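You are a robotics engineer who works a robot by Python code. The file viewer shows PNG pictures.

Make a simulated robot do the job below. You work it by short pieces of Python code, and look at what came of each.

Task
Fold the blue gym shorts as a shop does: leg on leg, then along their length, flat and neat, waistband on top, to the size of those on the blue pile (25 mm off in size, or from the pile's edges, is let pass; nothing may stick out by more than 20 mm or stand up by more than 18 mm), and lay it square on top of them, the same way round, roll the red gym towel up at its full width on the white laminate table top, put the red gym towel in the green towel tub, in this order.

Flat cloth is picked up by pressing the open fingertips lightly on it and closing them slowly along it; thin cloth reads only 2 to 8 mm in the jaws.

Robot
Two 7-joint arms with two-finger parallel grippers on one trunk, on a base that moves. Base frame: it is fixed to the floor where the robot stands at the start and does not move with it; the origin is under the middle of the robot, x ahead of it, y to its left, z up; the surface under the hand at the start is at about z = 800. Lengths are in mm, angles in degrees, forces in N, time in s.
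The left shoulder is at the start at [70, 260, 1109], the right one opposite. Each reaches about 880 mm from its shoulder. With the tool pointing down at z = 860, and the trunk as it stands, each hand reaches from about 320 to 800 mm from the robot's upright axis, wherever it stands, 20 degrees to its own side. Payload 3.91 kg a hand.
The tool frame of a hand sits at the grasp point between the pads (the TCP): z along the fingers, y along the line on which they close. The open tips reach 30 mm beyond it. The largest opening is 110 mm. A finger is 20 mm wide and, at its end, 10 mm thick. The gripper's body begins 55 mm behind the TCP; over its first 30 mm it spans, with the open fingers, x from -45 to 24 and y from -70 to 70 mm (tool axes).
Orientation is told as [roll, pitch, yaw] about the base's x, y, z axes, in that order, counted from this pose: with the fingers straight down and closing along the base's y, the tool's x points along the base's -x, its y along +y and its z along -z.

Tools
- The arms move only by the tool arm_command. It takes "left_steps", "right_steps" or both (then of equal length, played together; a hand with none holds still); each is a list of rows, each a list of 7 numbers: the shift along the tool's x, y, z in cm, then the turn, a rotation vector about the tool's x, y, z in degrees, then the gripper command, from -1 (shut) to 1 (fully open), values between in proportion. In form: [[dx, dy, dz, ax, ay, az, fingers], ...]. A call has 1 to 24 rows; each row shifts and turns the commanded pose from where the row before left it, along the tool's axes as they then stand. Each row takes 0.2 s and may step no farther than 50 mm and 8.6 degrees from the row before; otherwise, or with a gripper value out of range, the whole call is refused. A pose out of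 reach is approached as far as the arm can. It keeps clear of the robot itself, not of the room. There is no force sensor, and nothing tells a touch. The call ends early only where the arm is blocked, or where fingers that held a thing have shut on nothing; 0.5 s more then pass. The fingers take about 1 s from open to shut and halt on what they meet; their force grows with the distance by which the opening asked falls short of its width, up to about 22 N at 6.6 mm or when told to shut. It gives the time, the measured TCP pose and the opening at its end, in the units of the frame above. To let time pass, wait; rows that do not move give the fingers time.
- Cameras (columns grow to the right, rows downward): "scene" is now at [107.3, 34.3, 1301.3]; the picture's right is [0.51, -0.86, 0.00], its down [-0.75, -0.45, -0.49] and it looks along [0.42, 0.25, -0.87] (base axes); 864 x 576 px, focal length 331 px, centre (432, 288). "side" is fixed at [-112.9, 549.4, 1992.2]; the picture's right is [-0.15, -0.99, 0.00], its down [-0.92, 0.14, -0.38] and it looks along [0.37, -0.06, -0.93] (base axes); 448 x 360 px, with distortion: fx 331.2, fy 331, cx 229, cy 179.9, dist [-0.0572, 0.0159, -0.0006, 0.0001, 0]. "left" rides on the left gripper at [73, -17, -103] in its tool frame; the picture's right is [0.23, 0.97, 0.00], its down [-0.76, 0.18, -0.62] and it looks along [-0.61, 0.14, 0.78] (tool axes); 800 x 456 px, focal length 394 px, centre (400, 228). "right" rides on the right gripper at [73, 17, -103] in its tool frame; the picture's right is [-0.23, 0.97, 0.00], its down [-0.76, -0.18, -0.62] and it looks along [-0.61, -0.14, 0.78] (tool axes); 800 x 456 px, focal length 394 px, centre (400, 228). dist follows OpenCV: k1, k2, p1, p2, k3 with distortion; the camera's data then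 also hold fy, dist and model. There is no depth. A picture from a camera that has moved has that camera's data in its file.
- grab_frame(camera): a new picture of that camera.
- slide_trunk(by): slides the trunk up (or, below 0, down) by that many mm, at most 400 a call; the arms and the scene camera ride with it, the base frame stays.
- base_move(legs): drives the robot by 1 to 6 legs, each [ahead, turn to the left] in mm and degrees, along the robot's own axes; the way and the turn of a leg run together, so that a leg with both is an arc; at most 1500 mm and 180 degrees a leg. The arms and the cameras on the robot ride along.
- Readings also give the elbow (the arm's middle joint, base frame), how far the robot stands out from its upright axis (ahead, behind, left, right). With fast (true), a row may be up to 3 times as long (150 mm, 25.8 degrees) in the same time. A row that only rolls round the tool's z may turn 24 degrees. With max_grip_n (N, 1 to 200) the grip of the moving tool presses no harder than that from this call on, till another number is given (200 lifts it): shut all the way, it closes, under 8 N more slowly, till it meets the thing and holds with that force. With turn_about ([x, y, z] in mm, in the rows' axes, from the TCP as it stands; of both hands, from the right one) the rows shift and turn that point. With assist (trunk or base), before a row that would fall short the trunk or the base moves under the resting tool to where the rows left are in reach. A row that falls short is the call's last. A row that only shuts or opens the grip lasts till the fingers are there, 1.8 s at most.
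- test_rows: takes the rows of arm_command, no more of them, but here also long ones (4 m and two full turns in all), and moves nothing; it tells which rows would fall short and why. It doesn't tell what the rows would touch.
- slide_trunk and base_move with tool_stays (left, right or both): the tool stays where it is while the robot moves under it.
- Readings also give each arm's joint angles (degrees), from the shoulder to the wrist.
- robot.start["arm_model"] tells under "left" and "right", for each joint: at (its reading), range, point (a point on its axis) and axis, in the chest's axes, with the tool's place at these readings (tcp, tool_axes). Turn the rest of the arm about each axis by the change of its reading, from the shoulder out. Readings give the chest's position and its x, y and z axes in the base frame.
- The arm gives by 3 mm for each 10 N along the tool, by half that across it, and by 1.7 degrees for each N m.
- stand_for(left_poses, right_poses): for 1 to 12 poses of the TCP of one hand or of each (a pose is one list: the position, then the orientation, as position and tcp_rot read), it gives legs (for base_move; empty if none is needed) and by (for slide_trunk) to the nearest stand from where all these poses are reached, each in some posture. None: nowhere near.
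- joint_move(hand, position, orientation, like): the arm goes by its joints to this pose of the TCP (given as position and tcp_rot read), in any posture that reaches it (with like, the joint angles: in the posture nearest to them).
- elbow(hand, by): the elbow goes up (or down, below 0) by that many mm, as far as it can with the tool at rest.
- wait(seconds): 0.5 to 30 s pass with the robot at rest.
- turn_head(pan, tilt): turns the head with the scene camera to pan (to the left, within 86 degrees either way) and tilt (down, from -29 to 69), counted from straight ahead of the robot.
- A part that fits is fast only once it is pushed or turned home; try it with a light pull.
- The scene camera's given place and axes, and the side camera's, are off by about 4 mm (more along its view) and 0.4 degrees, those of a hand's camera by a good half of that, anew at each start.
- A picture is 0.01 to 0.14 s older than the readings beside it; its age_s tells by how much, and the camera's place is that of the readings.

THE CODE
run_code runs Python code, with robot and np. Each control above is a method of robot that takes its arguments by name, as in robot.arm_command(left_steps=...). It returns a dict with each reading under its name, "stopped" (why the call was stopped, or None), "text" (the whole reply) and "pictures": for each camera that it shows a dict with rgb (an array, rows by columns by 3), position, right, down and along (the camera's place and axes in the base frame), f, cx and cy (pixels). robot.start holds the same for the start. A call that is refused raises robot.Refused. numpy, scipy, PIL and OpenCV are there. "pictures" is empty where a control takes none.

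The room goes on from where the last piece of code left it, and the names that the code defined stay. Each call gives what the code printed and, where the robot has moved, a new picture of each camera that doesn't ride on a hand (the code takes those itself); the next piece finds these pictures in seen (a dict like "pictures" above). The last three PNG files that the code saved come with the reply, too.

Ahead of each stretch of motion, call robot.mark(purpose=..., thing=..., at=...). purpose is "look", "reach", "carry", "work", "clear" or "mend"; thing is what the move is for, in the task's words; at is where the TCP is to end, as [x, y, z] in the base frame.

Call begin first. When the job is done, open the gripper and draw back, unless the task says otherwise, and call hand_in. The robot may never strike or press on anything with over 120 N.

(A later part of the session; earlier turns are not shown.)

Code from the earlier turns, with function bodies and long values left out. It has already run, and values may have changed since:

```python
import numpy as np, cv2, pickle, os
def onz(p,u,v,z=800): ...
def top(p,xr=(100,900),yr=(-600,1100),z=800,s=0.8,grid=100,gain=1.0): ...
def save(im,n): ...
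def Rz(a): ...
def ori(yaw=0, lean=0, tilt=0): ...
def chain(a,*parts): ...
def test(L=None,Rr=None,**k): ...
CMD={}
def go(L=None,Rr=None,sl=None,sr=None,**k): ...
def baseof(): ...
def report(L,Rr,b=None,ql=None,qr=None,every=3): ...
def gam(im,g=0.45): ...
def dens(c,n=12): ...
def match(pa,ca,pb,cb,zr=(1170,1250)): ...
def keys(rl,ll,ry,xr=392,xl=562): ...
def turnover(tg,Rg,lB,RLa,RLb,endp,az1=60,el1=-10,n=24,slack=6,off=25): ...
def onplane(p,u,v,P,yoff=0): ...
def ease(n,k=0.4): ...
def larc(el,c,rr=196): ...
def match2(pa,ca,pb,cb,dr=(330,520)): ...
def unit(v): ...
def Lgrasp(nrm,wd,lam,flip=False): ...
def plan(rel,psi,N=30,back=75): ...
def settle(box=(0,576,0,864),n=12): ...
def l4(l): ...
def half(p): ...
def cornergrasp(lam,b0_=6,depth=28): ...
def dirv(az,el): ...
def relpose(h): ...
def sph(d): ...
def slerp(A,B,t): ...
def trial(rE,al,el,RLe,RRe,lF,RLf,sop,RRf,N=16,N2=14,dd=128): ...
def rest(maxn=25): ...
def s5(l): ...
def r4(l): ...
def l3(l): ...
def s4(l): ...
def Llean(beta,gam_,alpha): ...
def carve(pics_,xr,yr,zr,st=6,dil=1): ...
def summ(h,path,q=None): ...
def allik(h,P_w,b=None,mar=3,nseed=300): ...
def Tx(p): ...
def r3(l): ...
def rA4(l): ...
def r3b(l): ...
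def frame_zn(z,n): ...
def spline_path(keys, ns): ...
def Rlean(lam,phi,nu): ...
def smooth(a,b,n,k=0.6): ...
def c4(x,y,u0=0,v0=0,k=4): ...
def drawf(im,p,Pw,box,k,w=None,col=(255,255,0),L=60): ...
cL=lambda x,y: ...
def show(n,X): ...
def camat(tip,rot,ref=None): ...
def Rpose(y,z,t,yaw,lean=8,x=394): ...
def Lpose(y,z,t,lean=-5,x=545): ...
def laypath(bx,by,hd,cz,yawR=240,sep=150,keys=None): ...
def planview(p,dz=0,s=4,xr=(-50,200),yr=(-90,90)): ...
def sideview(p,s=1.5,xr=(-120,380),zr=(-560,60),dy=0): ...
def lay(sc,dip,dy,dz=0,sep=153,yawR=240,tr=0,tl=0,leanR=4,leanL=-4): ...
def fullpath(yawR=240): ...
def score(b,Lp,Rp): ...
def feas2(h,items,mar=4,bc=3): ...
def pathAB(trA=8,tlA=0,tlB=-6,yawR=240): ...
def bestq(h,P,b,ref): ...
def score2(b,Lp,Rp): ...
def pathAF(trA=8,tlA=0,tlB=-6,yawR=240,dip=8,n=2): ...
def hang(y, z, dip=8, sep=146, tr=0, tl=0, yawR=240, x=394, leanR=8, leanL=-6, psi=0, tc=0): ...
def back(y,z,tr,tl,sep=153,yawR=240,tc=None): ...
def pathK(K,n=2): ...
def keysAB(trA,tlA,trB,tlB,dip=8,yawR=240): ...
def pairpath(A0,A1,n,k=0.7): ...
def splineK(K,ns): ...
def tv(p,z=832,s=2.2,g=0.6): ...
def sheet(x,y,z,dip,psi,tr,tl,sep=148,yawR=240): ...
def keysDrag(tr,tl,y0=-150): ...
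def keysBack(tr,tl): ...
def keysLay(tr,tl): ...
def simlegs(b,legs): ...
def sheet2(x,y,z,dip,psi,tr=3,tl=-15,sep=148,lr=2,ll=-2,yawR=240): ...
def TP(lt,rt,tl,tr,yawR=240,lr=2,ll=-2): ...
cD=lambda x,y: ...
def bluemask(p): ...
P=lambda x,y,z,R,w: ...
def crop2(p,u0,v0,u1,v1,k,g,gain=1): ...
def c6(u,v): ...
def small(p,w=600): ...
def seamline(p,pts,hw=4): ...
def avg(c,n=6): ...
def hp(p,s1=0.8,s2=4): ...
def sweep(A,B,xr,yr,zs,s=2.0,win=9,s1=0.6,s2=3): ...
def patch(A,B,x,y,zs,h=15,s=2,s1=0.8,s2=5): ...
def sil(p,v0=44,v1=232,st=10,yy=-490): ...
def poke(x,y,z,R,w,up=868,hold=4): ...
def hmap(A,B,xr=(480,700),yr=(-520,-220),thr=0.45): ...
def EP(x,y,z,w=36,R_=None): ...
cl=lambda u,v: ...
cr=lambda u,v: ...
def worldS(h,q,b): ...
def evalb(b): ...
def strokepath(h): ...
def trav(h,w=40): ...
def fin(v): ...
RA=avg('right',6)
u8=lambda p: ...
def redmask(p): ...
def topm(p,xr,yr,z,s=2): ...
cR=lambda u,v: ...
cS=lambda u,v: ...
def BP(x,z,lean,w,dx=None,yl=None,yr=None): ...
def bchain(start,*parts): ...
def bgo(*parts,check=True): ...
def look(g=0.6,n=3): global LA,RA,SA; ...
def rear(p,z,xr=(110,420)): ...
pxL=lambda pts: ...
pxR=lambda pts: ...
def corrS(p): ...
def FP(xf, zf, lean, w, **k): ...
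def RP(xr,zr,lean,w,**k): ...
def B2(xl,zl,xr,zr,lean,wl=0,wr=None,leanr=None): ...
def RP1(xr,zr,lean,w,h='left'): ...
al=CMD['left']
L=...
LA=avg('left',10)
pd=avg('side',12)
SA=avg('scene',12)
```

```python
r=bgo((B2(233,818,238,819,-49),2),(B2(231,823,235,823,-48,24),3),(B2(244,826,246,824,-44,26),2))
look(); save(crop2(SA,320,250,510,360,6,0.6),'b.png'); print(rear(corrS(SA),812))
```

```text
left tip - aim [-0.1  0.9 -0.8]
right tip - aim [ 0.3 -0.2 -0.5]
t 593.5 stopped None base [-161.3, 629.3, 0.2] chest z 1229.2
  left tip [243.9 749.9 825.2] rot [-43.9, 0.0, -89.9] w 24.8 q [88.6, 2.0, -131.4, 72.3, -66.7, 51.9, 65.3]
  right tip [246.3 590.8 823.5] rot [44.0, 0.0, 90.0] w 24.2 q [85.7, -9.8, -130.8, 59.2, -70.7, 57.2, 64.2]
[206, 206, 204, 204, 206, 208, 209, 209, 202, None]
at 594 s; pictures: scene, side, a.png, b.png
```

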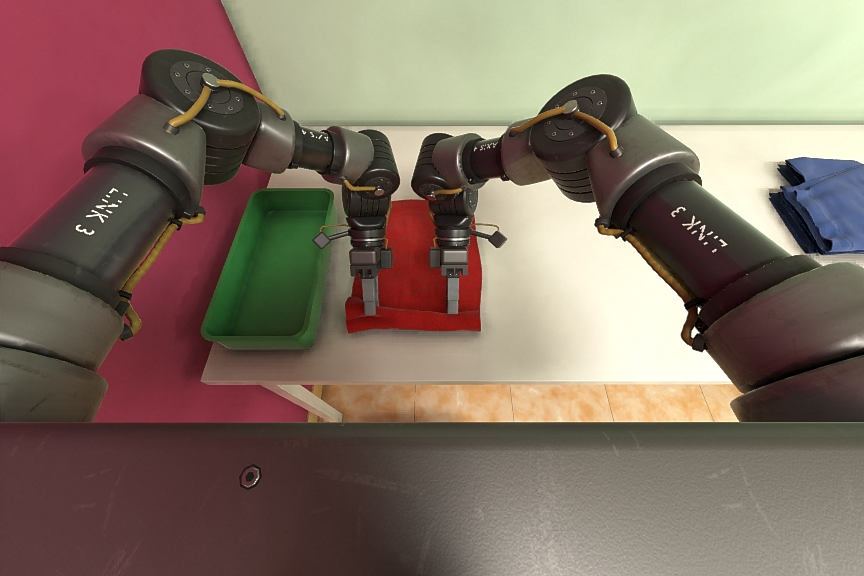

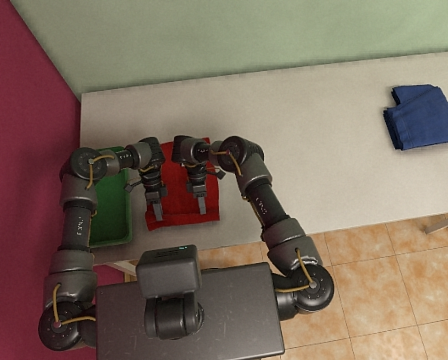

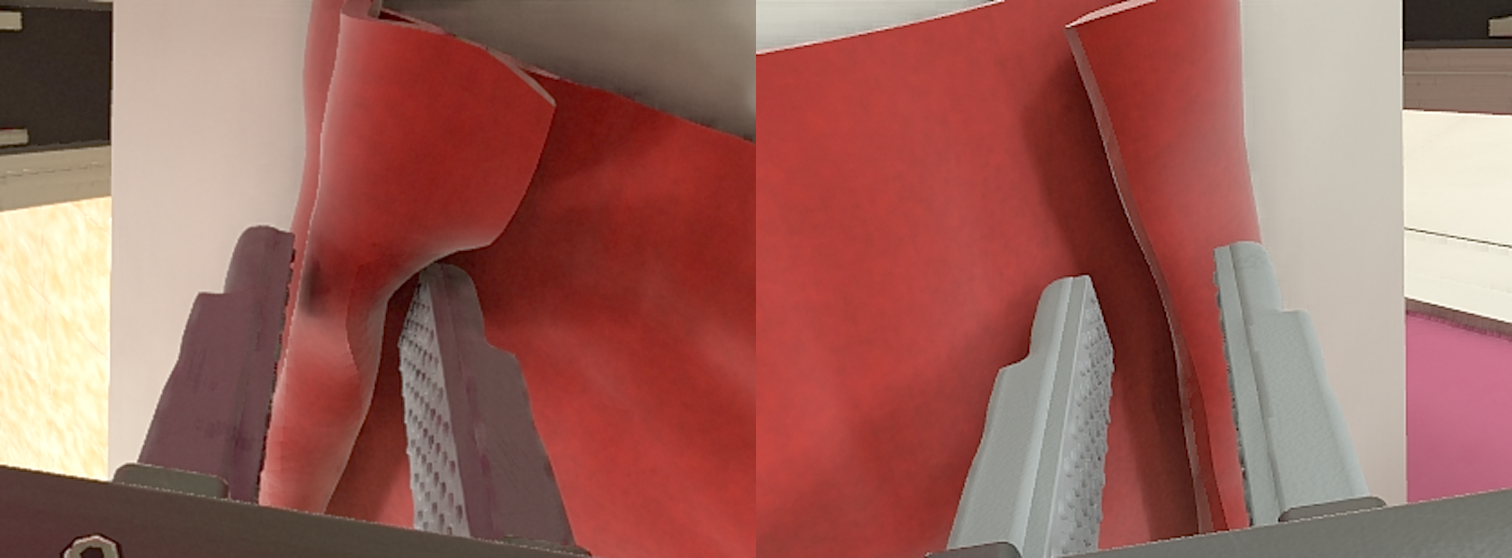

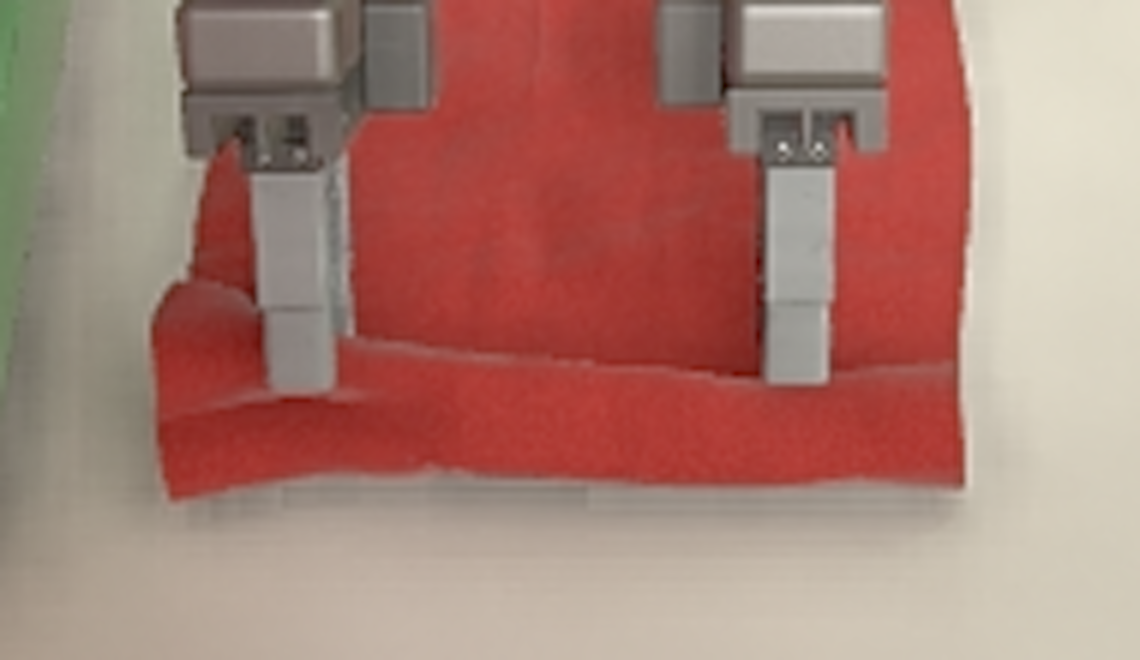

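```python
YL,YR=762,576; DX=0
robot.mark(purpose='work',thing='red gym towel',at=[222,762,840])
r=bgo((RP(236,843,-36,30,yl=752,yr=588),1),(RP(205,848,-12,55,yl=758,yr=580),3),(RP(190,836,4,68),2),(RP(190,812,12,70),2),(RP(194,802.8,14,70),1))
look(); save(crop2(SA,320,250,510,380,6,0.6),'b.png')
```

```text
left tip - aim [-0.5  1.1 -0.2]
right tip - aim [-0.  -0.2 -0.2]
t 596.1 stopped None base [-161.3, 629.3, 0.2] chest z 1230.5
  left tip [227.5 763.1 811.1] rot [13.9, -0.1, -89.9] w 70.9 q [91.5, 8.2, -127.5, 128.2, -64.8, -33.4, 116.7]
  right tip [228.  575.8 811.1] rot [-13.8, 0.0, 89.9] w 70.7 q [88.3, -1.9, -119.9, 119.6, -71.6, -27.8, 121.2]
at 596 s; pictures: scene, side, a.png, b.png
```

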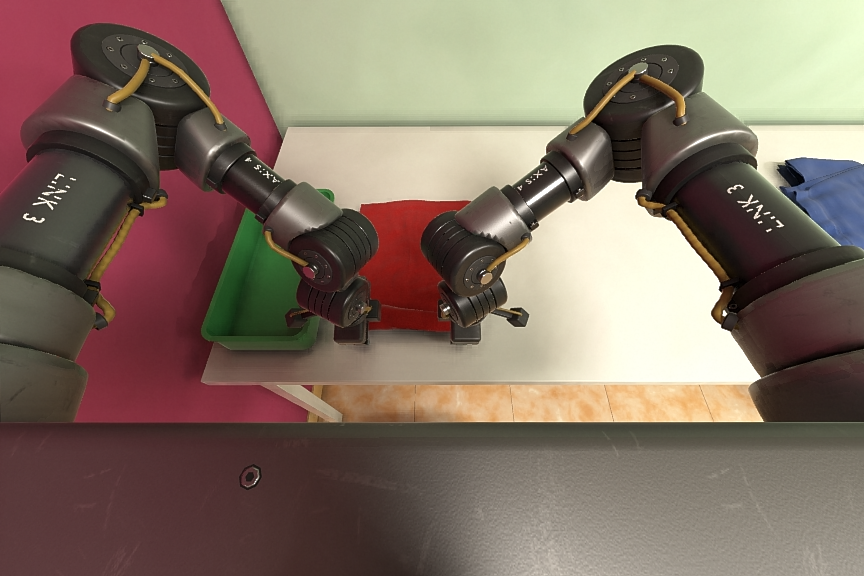

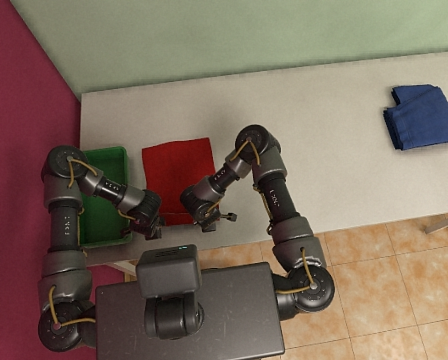

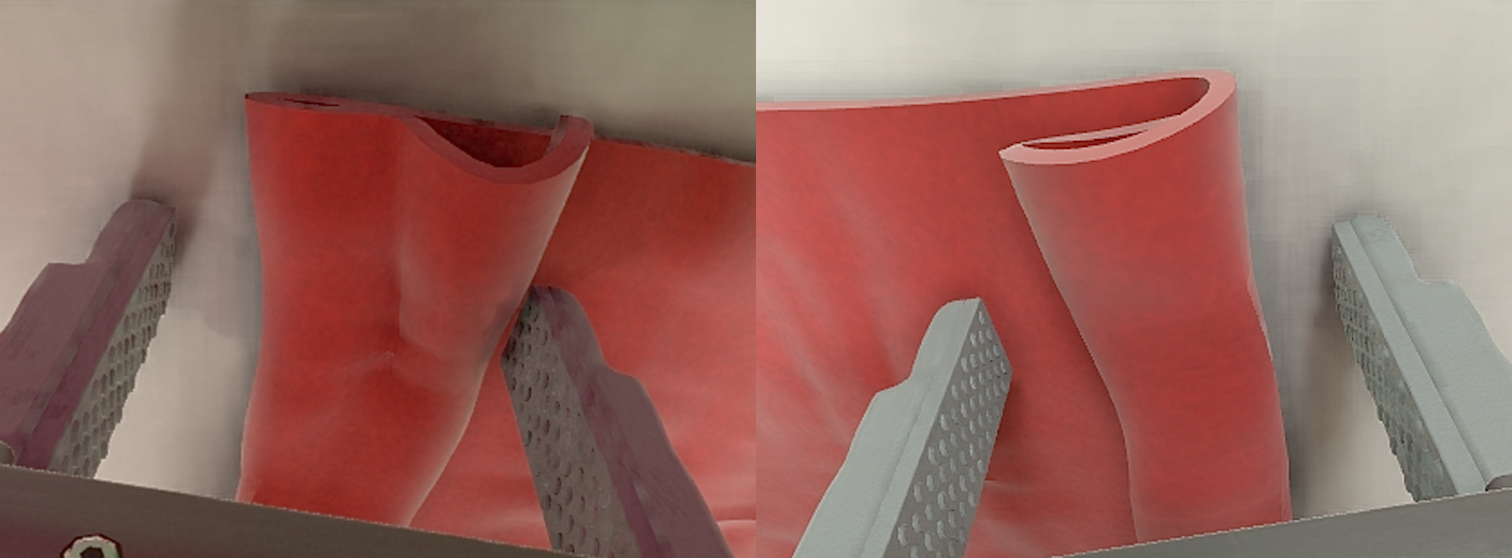

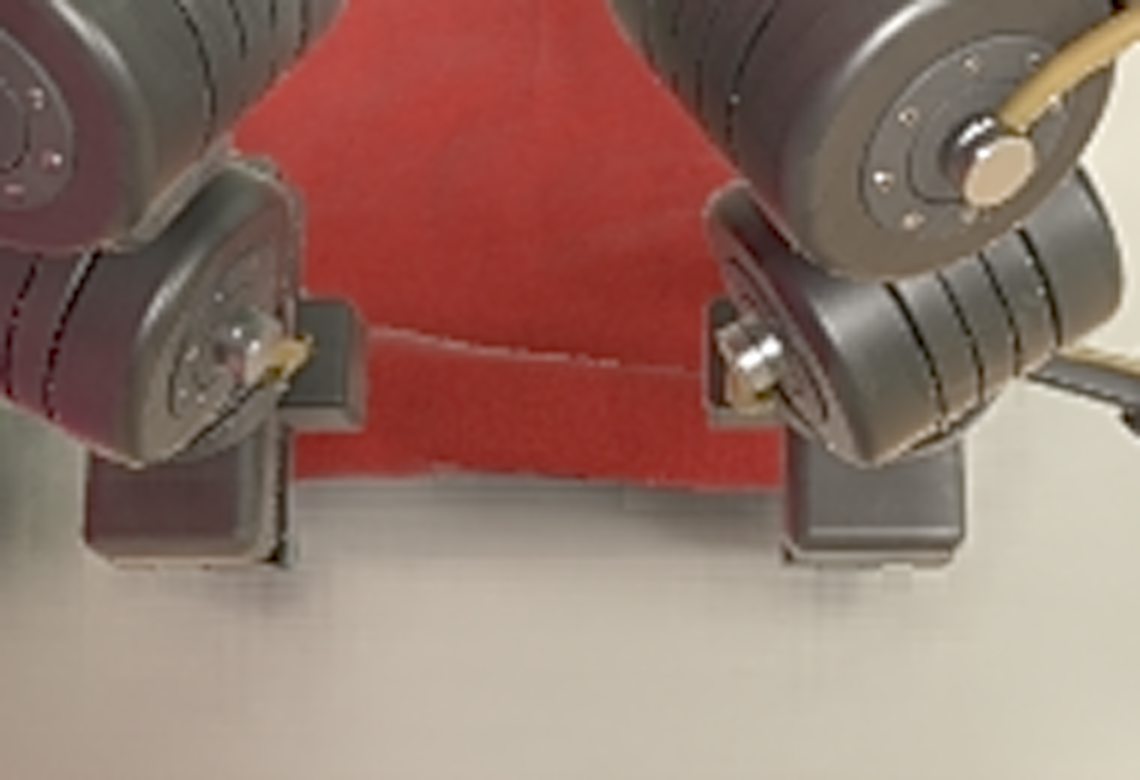

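```python
print([onz(LA,u,v,806).round(0) for u,v in pxL([(247,110),(262,260),(245,470)])],[onz(RA,u,v,811).round(0) for u,v in pxR([(1238,100),(1252,280),(1288,490)])])
r=bgo((RP(207,802.8,16,72),2),(RP(212,806,17,72),1),(RP(217,815,17,72),2),(RP(226,824,16,72),2),(RP(236,829,15,72),1))
look(); save(crop2(SA,320,250,510,380,6,0.6),'b.png')
```

```text
[array([200., 796., 806.]), array([207., 767., 806.]), array([211., 706., 806.])] [array([204., 538., 811.]), array([207., 573., 811.]), array([206., 634., 811.])]
left tip - aim [-0.1  0.3 -0.1]
right tip - aim [-0.1 -0.2  0.4]
t 598.4 stopped None base [-161.3, 629.3, 0.2] chest z 1229.9
  left tip [270.7 762.3 838.2] rot [15.2, -0.1, -90.0] w 70.9 q [95.7, 11.6, -124.4, 124.6, -63.8, -27.7, 109.4]
  right tip [270.7 575.8 838.7] rot [-15.0, 0.0, 90.0] w 70.7 q [92.8, 1.0, -117.7, 116.3, -69.9, -23.1, 114.1]
at 598 s; pictures: scene, side, a.png, b.png
```

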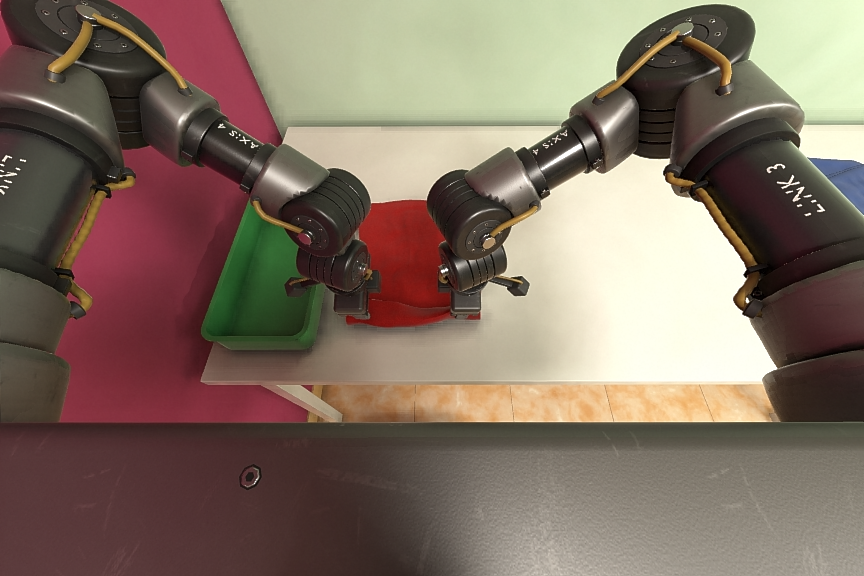

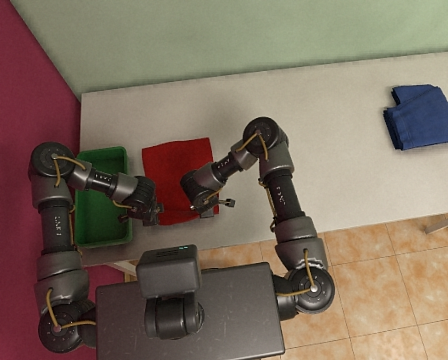

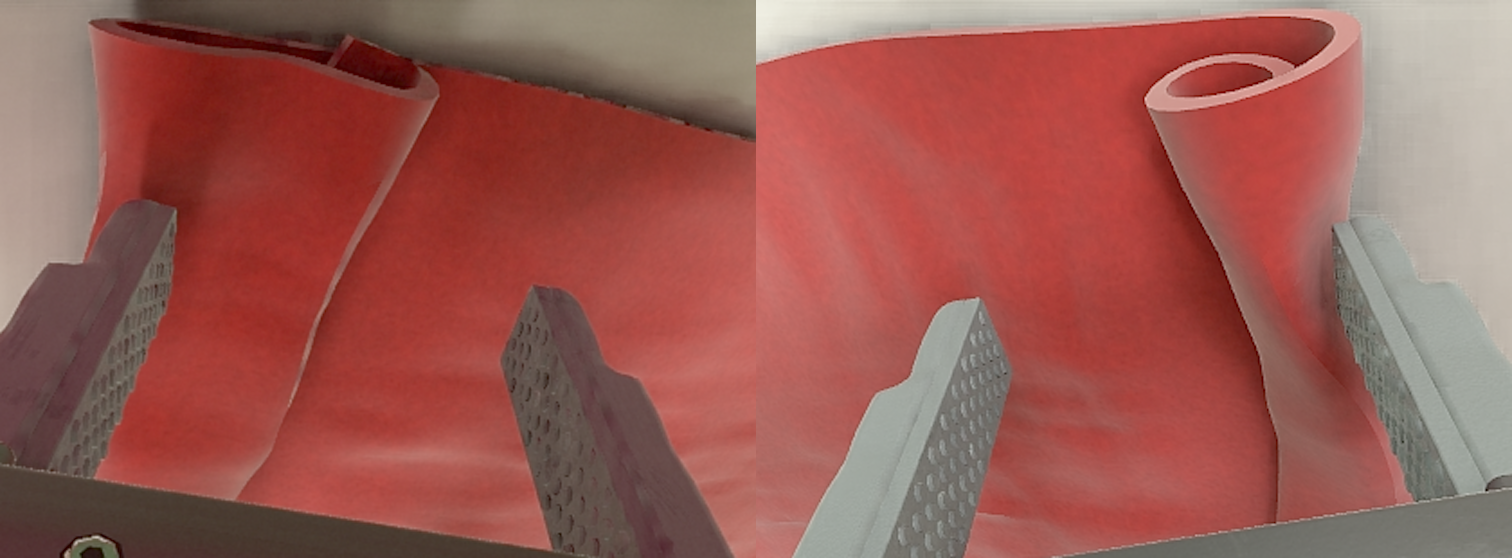

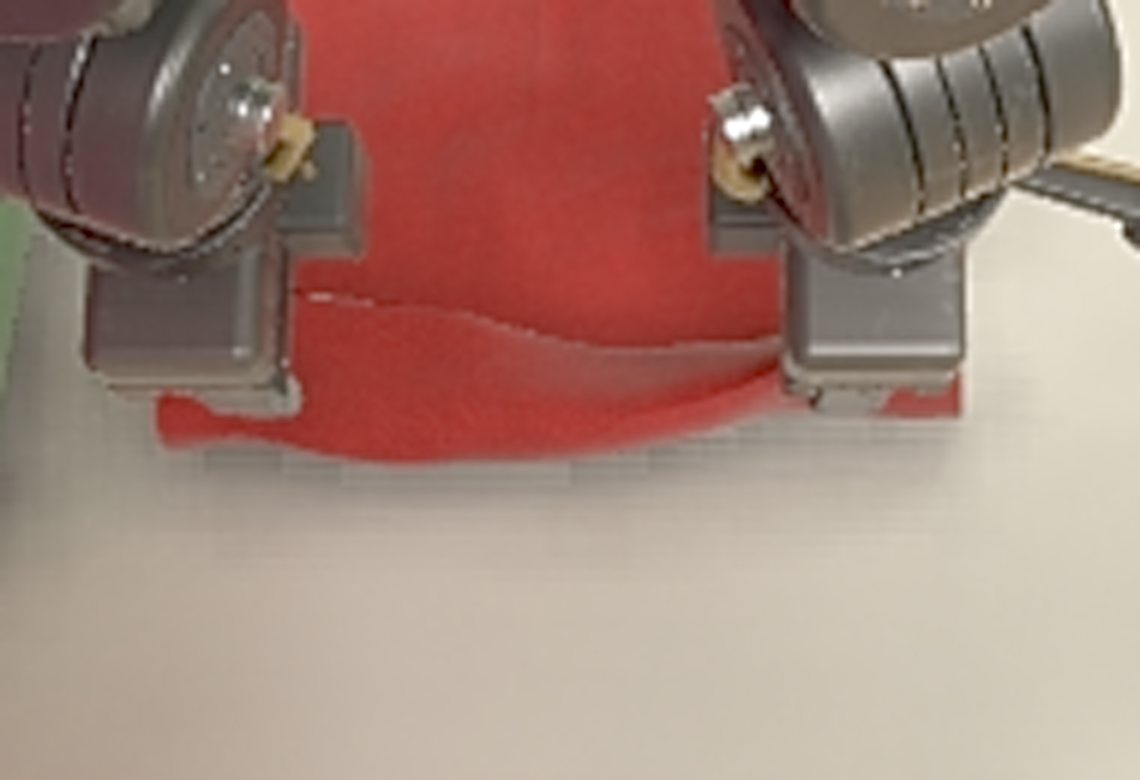

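```python
print([onz(LA,u,v,808).round(0) for u,v in pxL([(92,30),(103,180),(88,250)])],[onz(LA,u,v,813).round(0) for u,v in pxL([(438,97),(350,255),(305,375),(240,495)])])
def TT(rear,front,h='left'):
    rear=np.array(rear,float);front=np.array(front,float);d=front-rear
    c=(rear+front)/2; return P(c[0],YL if h=='left' else YR,c[1],ori(270 if h=='left' else 90,np.degrees(np.arctan2(d[1],d[0])),0),float(np.hypot(*d)))
al=CMD['left']
L=chain(al,(RP1(214,833,10,72),1),(RP1(204,822,5,74),1),(RP1(205,803,4,74),2),(TT((216,802.6),(268,805.2)),3),(TT((219,803.5),(260,805.2)),2),(TT((223,813),(257,805.5)),3),(TT((229,823),(257,807.5)),2),(TT((235,829),(259,810)),2))
test(L,None)
r=go(L,None,sl=al); look(); save(crop2(SA,320,250,510,380,6,0.6),'b.png')
```

```text
[array([217., 798., 808.]), array([219., 769., 808.]), array([216., 752., 808.])] [array([287., 798., 813.]), array([276., 759., 813.]), array([271., 722., 813.]), array([259., 675., 813.])]
left_steps 16 max mm 18.6 max deg 8.3
every row is in reach
left tip - aim [-0.6  0.5  0.3]
t 602.0 stopped None base [-161.3, 629.3, 0.2] chest z 1229.0
  left tip [246.4 762.5 819.8] rot [-38.3, -0.2, -90.0] w 30.6 q [89.5, 6.8, -128.2, 79.5, -64.5, 42.6, 69.5]
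  right tip [271.1 575.8 838.2] rot [-15.0, 0.0, 90.0] w 70.7 q [92.8, 1.0, -117.7, 116.2, -69.9, -23.1, 114.0]
at 602 s; pictures: scene, side, a.png, b.png
```

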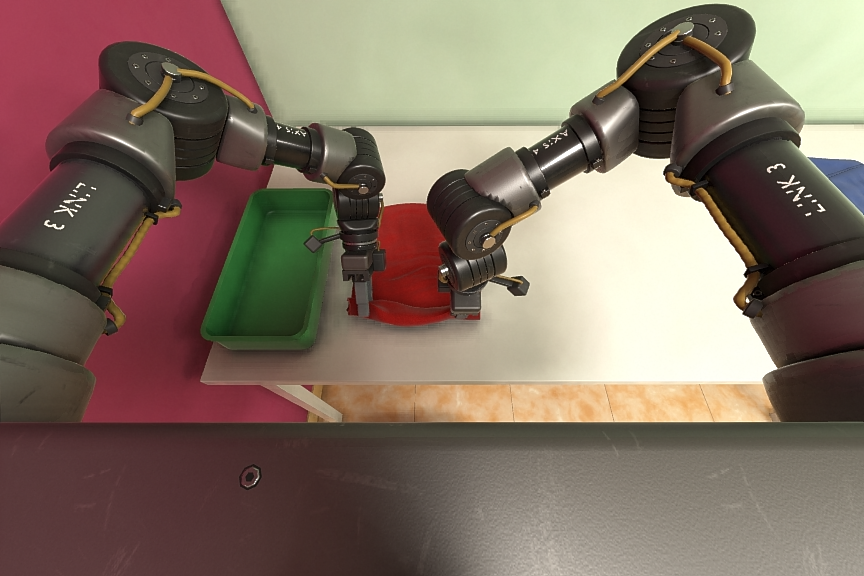

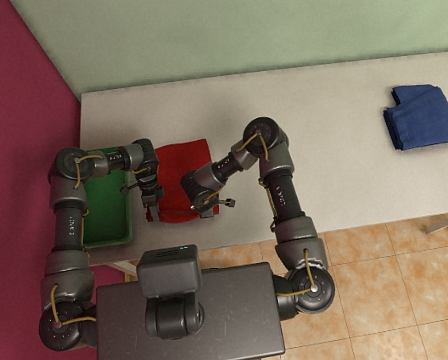

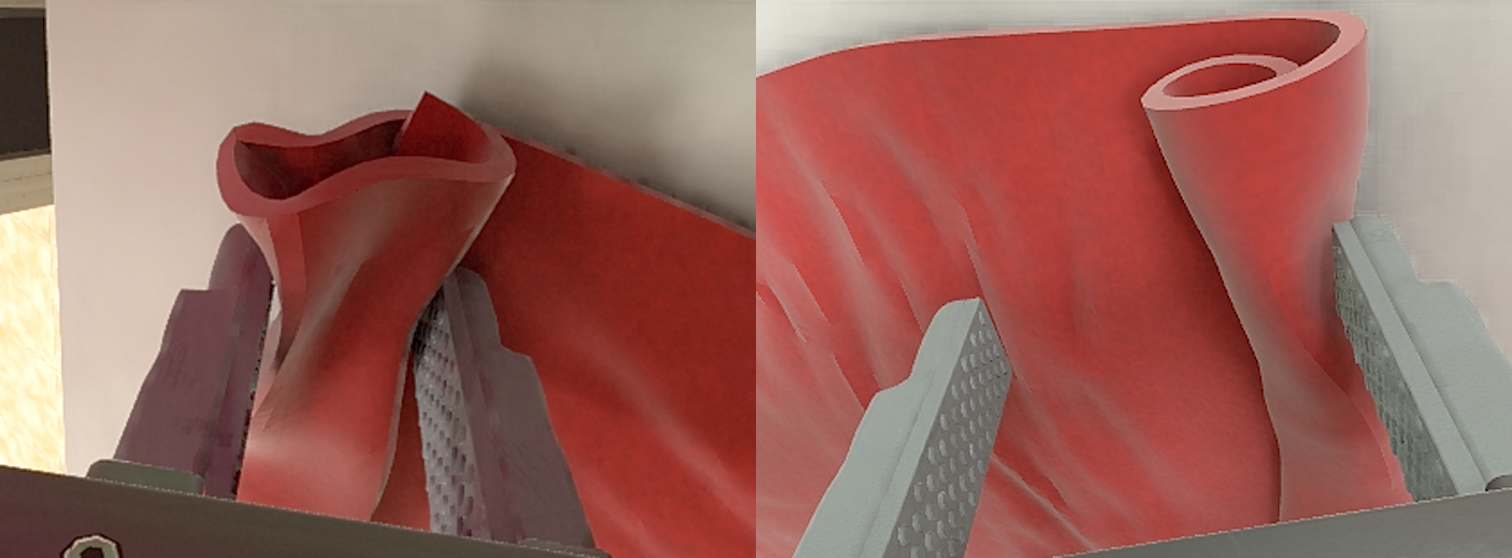

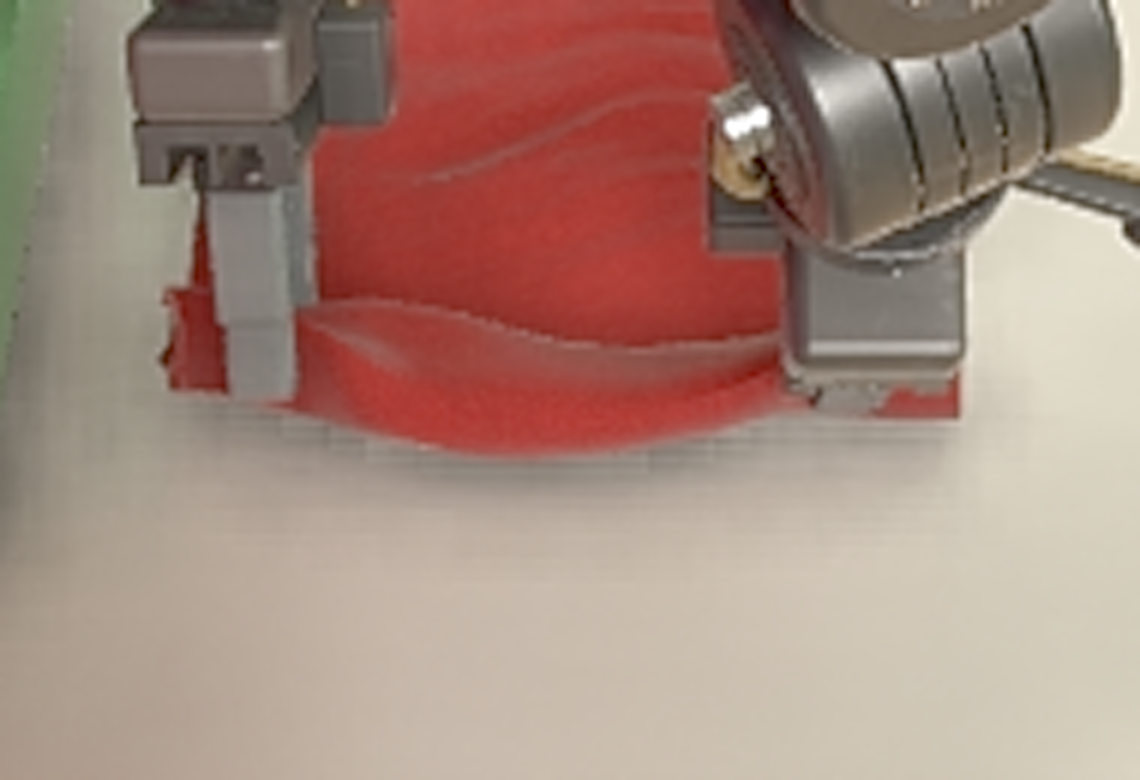

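```python
al,a=CMD['left'],CMD['right']
L=chain(al,(RP1(244,832,-31,38),1),(RP1(257,834,-22,50),2),(RP1(273,831,-14,60),2),(RP1(288,823,-8,66),2))
Rr=chain(a,(RP1(243,831,10,72,'right'),1),(RP1(255,833,4,72,'right'),2),(RP1(270,830,-2,70,'right'),2),(RP1(284,823,-8,66,'right'),2))
test(L,Rr)
r=go(L,Rr,sl=al,sr=a); look(); save(crop2(SA,320,230,510,360,6,0.6),'b.png')
```

```text
left_steps 7 max mm 11.7 max deg 7.3
right_steps 7 max mm 10.0 max deg 5.0
every row is in reach
left tip - aim [-0.3  0.9 -0.6]
right tip - aim [ 0.2 -0.4 -0.6]
t 604.1 stopped None base [-161.3, 629.3, 0.2] chest z 1229.1
  left tip [320.4 762.9 817.8] rot [-8.3, 0.2, -90.0] w 66.4 q [93.9, 12.5, -123.5, 94.0, -58.8, 9.8, 80.7]
  right tip [316.9 575.6 817.8] rot [8.4, 0.1, 90.1] w 66.2 q [89.5, 3.5, -115.5, 86.0, -65.7, 9.6, 82.6]
at 606 s; pictures: scene, side, a.png, b.png
```

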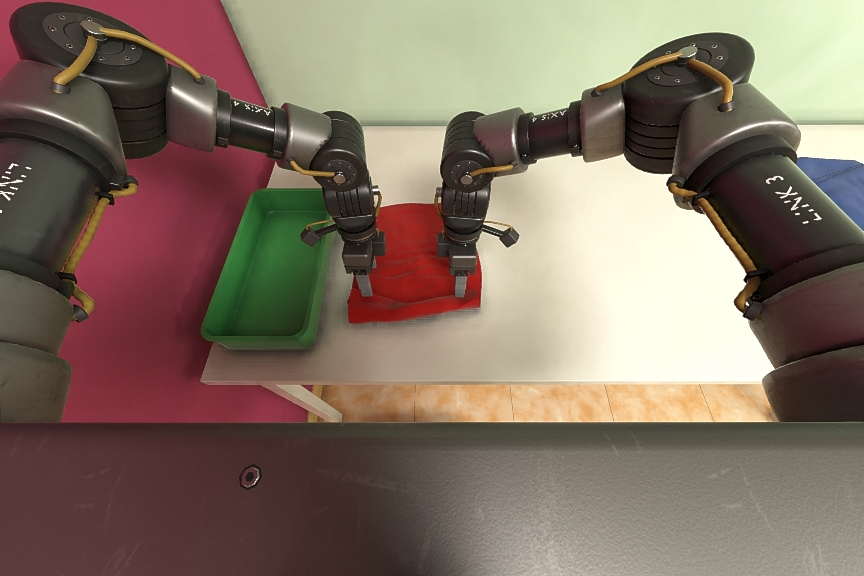

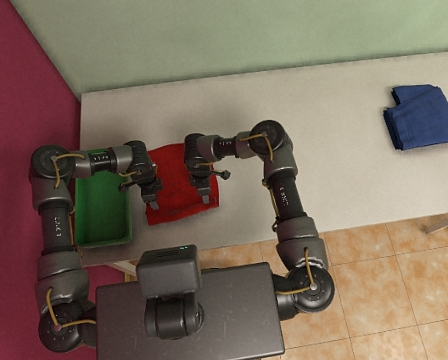

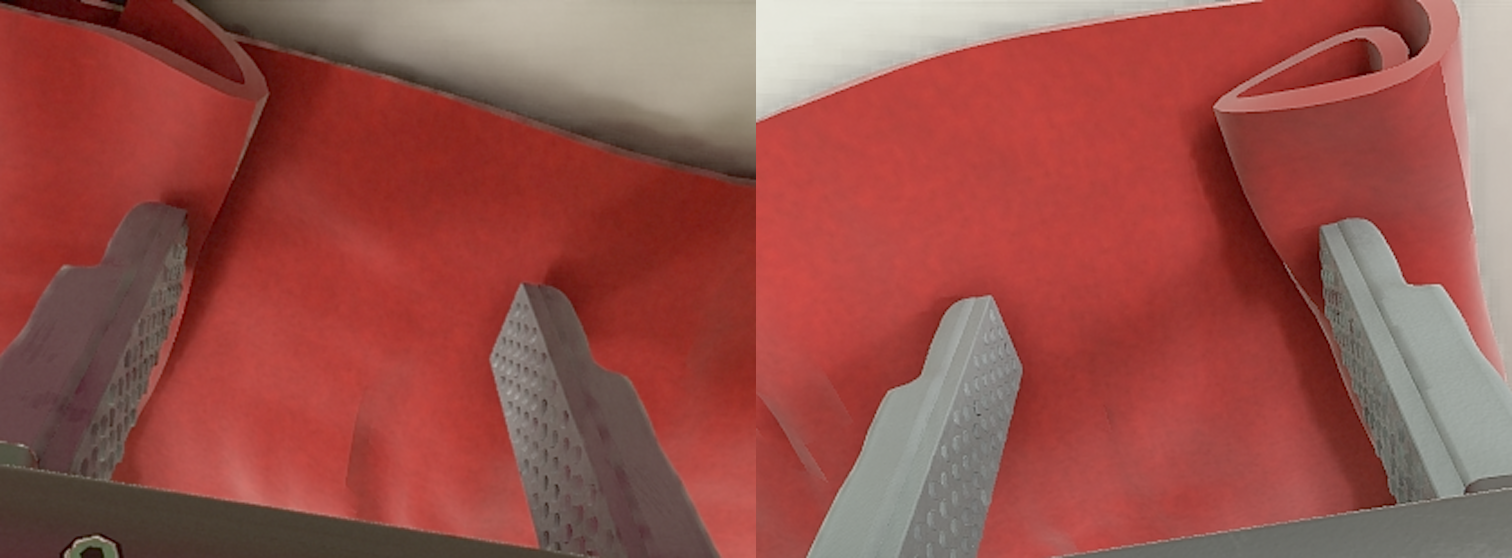

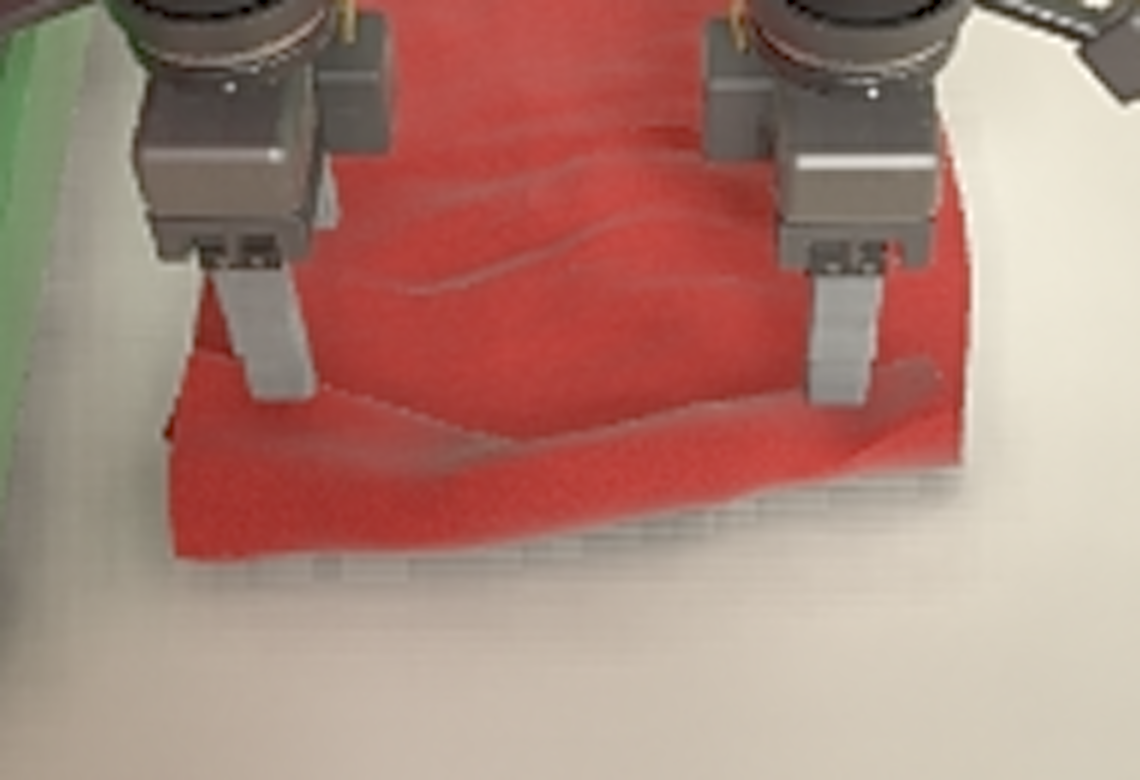

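```python
LA=avg('left',6); RA=avg('right',6); SA=avg('scene',8)
save(np.vstack([crop2(LA,0,0,800,300,1.5,0.55,1.5),crop2(RA,0,0,800,300,1.5,0.55,1.3)]),'a.png')
save(gam(top(corrS(SA),xr=(180,420),yr=(500,840),z=812,s=3.5,grid=20),0.6),'b.png')
```

```text
at 613 s; pictures: a.png, b.png
```

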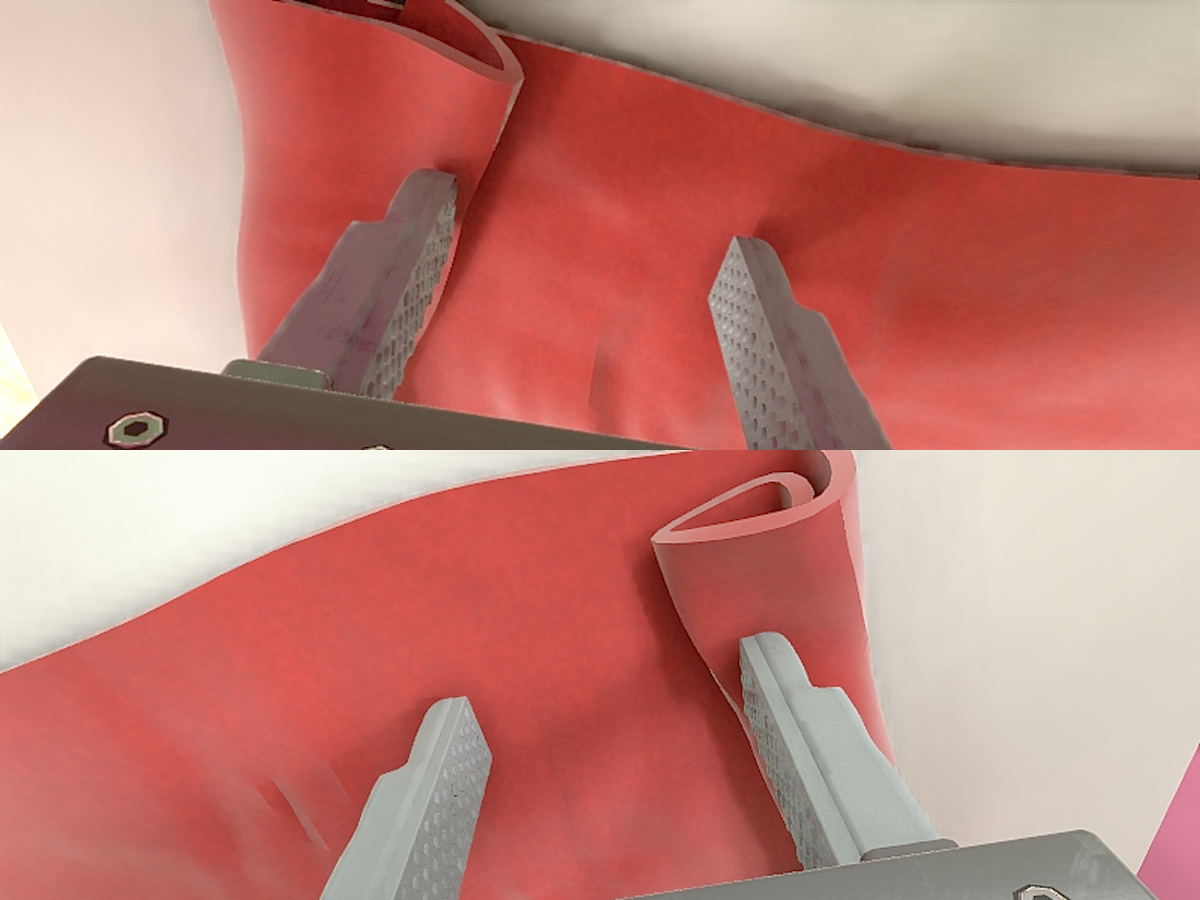

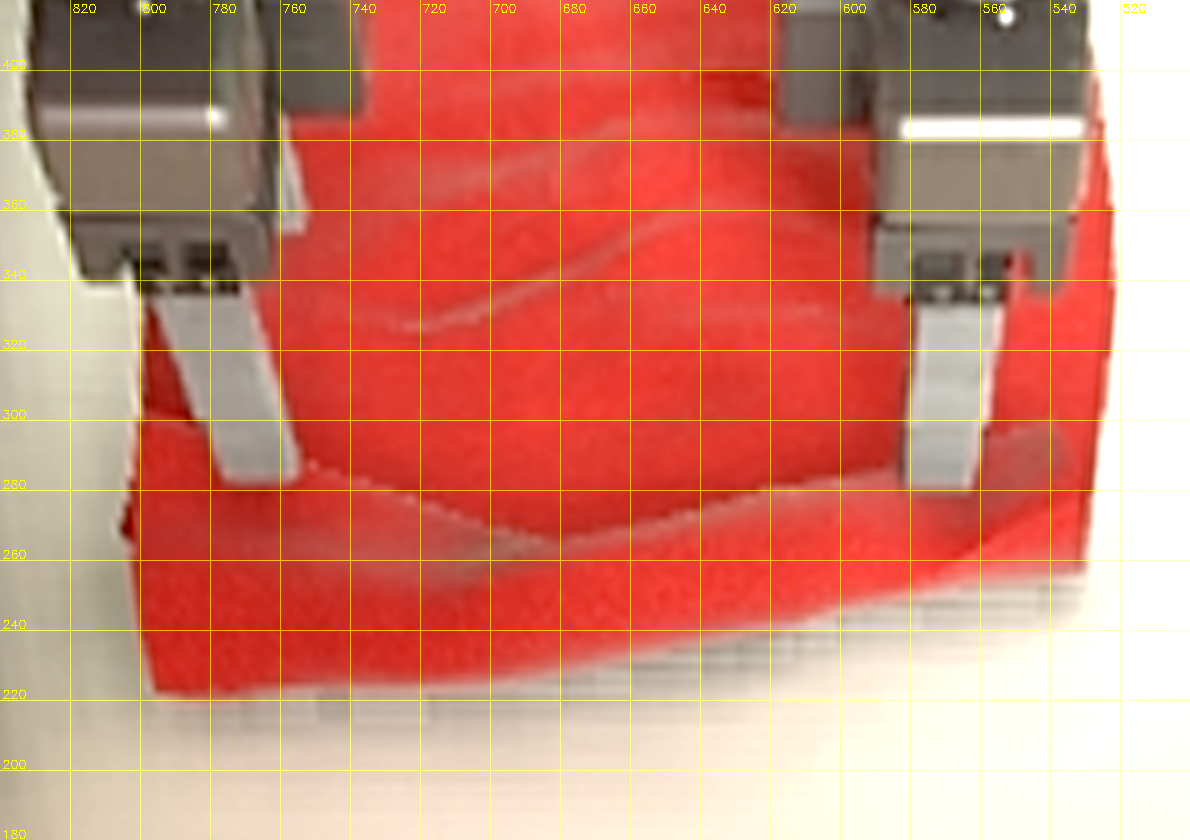

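```python
al=CMD['left']; YL=745
def RPy(xr,zr,lean,w,y,h='left'):
    p=RP1(xr,zr,lean,w,h); p[0][1]=y; return p
L=chain(al,(RPy(284,842,-3,60,760),1),(RPy(240,850,8,48,752),2),(RP1(210,835,17,44),2),(RP1(208,812,20,44),1),(RP1(213,802.5,20,43),2),(RP1(222,802.5,21,28),2),(RP1(228,803.5,21,14),2),(RP1(230,805.5,20,7),1),(RP1(233.5,807,19,0),1),(RP1(233.5,808,18,0),1))
report(L,[CMD['right']]*len(L),baseof(),every=4); test(L,None)
robot.mark(purpose='mend',thing='red gym towel',at=[224,745,836])
r=go(L,None,sl=al); look()
```

```text
0 [96, 14, -121, 102, -60, 3, 86] 0 [91, 3, -119, 87, -62, 11, 85] 0 pair 87 body 78 58
4 [97, 2, -128, 131, -66, -32, 125] 0 [92, 3, -120, 87, -61, 11, 85] 0 pair 88 body 57 58
8 [92, 0, -131, 128, -68, -40, 127] 0 [92, 3, -120, 87, -61, 11, 85] 0 pair 88 body 54 58
12 [91, 1, -130, 128, -68, -39, 126] 0 [92, 3, -120, 87, -61, 11, 85] 0 pair 88 body 55 58
14 [91, 3, -129, 127, -67, -37, 122] 0 [92, 3, -120, 87, -61, 11, 85] 0 pair 87 body 58 58
left_steps 15 max mm 29.0 max deg 5.5
every row is in reach
left tip - aim [-0.2  0.8  0.1]
t 621.0 stopped None base [-161.3, 629.3, 0.2] chest z 1229.5
  left tip [233.3 745.8 808.1] rot [18.1, 0.0, -90.0] w 7.7 q [91.0, 2.8, -128.6, 127.4, -67.7, -37.0, 123.1]
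  right tip [317.3 575.6 818. ] rot [8.3, 0.2, 90.1] w 66.2 q [89.9, 3.4, -116.2, 86.2, -65.0, 9.8, 83.0]
at 621 s; pictures: scene, side, a.png
```

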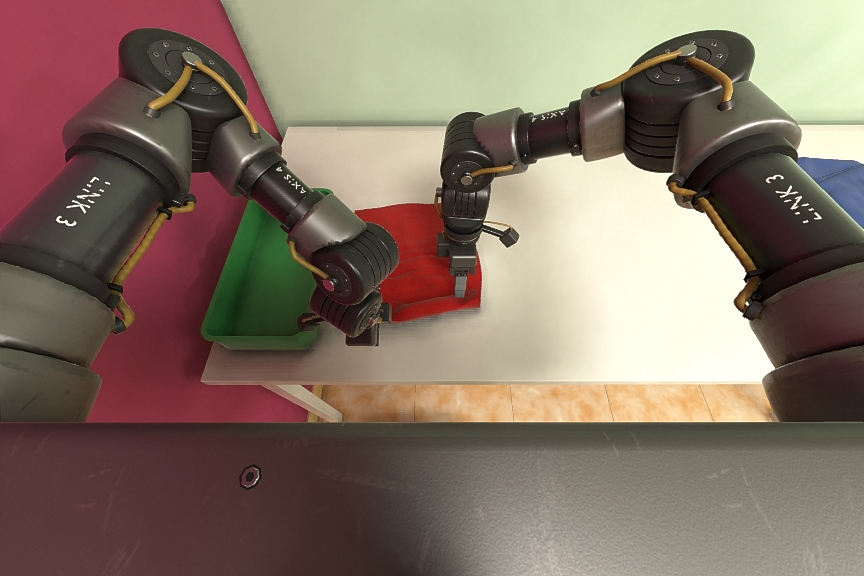

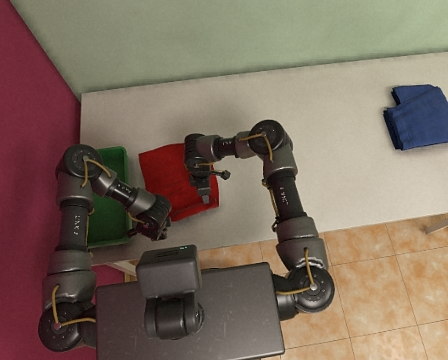

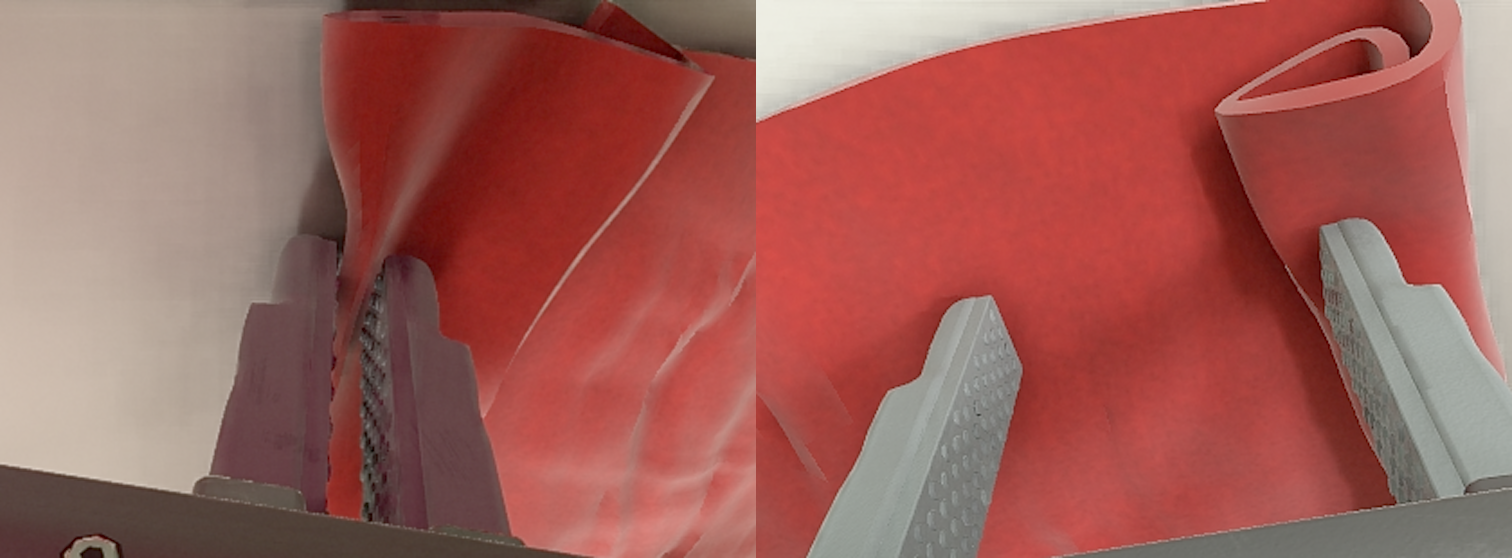

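```python
pd=avg('side',6)
for nm,(u,v) in {'far left':(139,153),'far right':(209,138)}.items(): print(nm,onz(pd,u,v,802).round(0))
print([onz(RA,u,v,813).round(0) for u,v in pxR([(1458,30),(1468,200),(1500,370)])],[onz(RA,u,v,818).round(0) for u,v in pxR([(1216,108),(1275,255),(1340,400),(1388,490)])])
al,a=CMD['left'],CMD['right']; YR=582
Rr=chain(a,(RPy(280,842,-3,60,577,'right'),1),(RPy(255,850,8,50,579,'right'),2),(RP1(238,838,15,48,'right'),2),(RP1(237,815,20,48,'right'),1),(RP1(241,802.5,20,46,'right'),2),(RP1(251,802.5,21,34,'right'),2),(RP1(256,803.5,21,22,'right'),2),(RP1(258,805,20,10,'right'),2),(RP1(258,806,19,8,'right'),1))
L=chain(al,(P(236,745,820,ori(270,-12,0),0),5)); L+= [L[-1]]*(len(Rr)-len(L))
report(L,Rr,baseof(),every=3); test(L,Rr)
robot.mark(purpose='work',thing='red gym towel',at=[252,582,836])
r=go(L,Rr,sl=al,sr=a); look()
```

```text
far left [535. 820. 802.]
far right [561. 532. 802.]
[array([250., 541., 813.]), array([247., 576., 813.]), array([236., 625., 813.])] [array([298., 541., 818.]), array([291., 573., 818.]), array([280., 616., 818.]), array([269., 652., 818.])]
0 [92, 7, -126, 124, -64, -29, 114] 0 [94, 4, -118, 96, -62, 5, 91] 0 pair 79 body 66 60
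3 [92, 13, -121, 113, -60, -3, 97] 0 [98, 0, -121, 115, -63, -16, 113] 0 pair 70 body 75 52
6 [92, 13, -120, 108, -60, 5, 93] 0 [93, -6, -126, 117, -67, -30, 122] 0 pair 71 body 75 43
9 [92, 13, -120, 108, -60, 5, 93] 0 [92, -5, -126, 116, -67, -32, 121] 0 pair 71 body 75 44
12 [92, 13, -120, 108, -60, 5, 93] 0 [91, -5, -126, 116, -67, -32, 121] 0 pair 71 body 75 44
14 [92, 13, -120, 108, -60, 5, 93] 0 [91, -5, -125, 116, -66, -30, 120] 0 pair 71 body 75 45
left_steps 15 max mm 5.0 max deg 6.1
right_steps 15 max mm 24.9 max deg 5.5
every row is in reach
left tip - aim [-0.4  0.6 -0.3]
right tip - aim [-0.4  0.9  5.1]
t 624.9 stopped None base [-161.2, 629.3, 0.2] chest z 1230.2
  left tip [235.6 745.6 819.7] rot [-11.9, -0.1, -90.0] w 4.5 q [93.0, 12.5, -122.0, 108.4, -58.4, 5.3, 93.2]
  right tip [261.4 582.9 812.4] rot [-19.2, -0.2, 90.0] w 8.2 q [89.1, -2.9, -121.2, 115.9, -71.1, -31.1, 119.1]
at 625 s; pictures: scene, side, a.png
```

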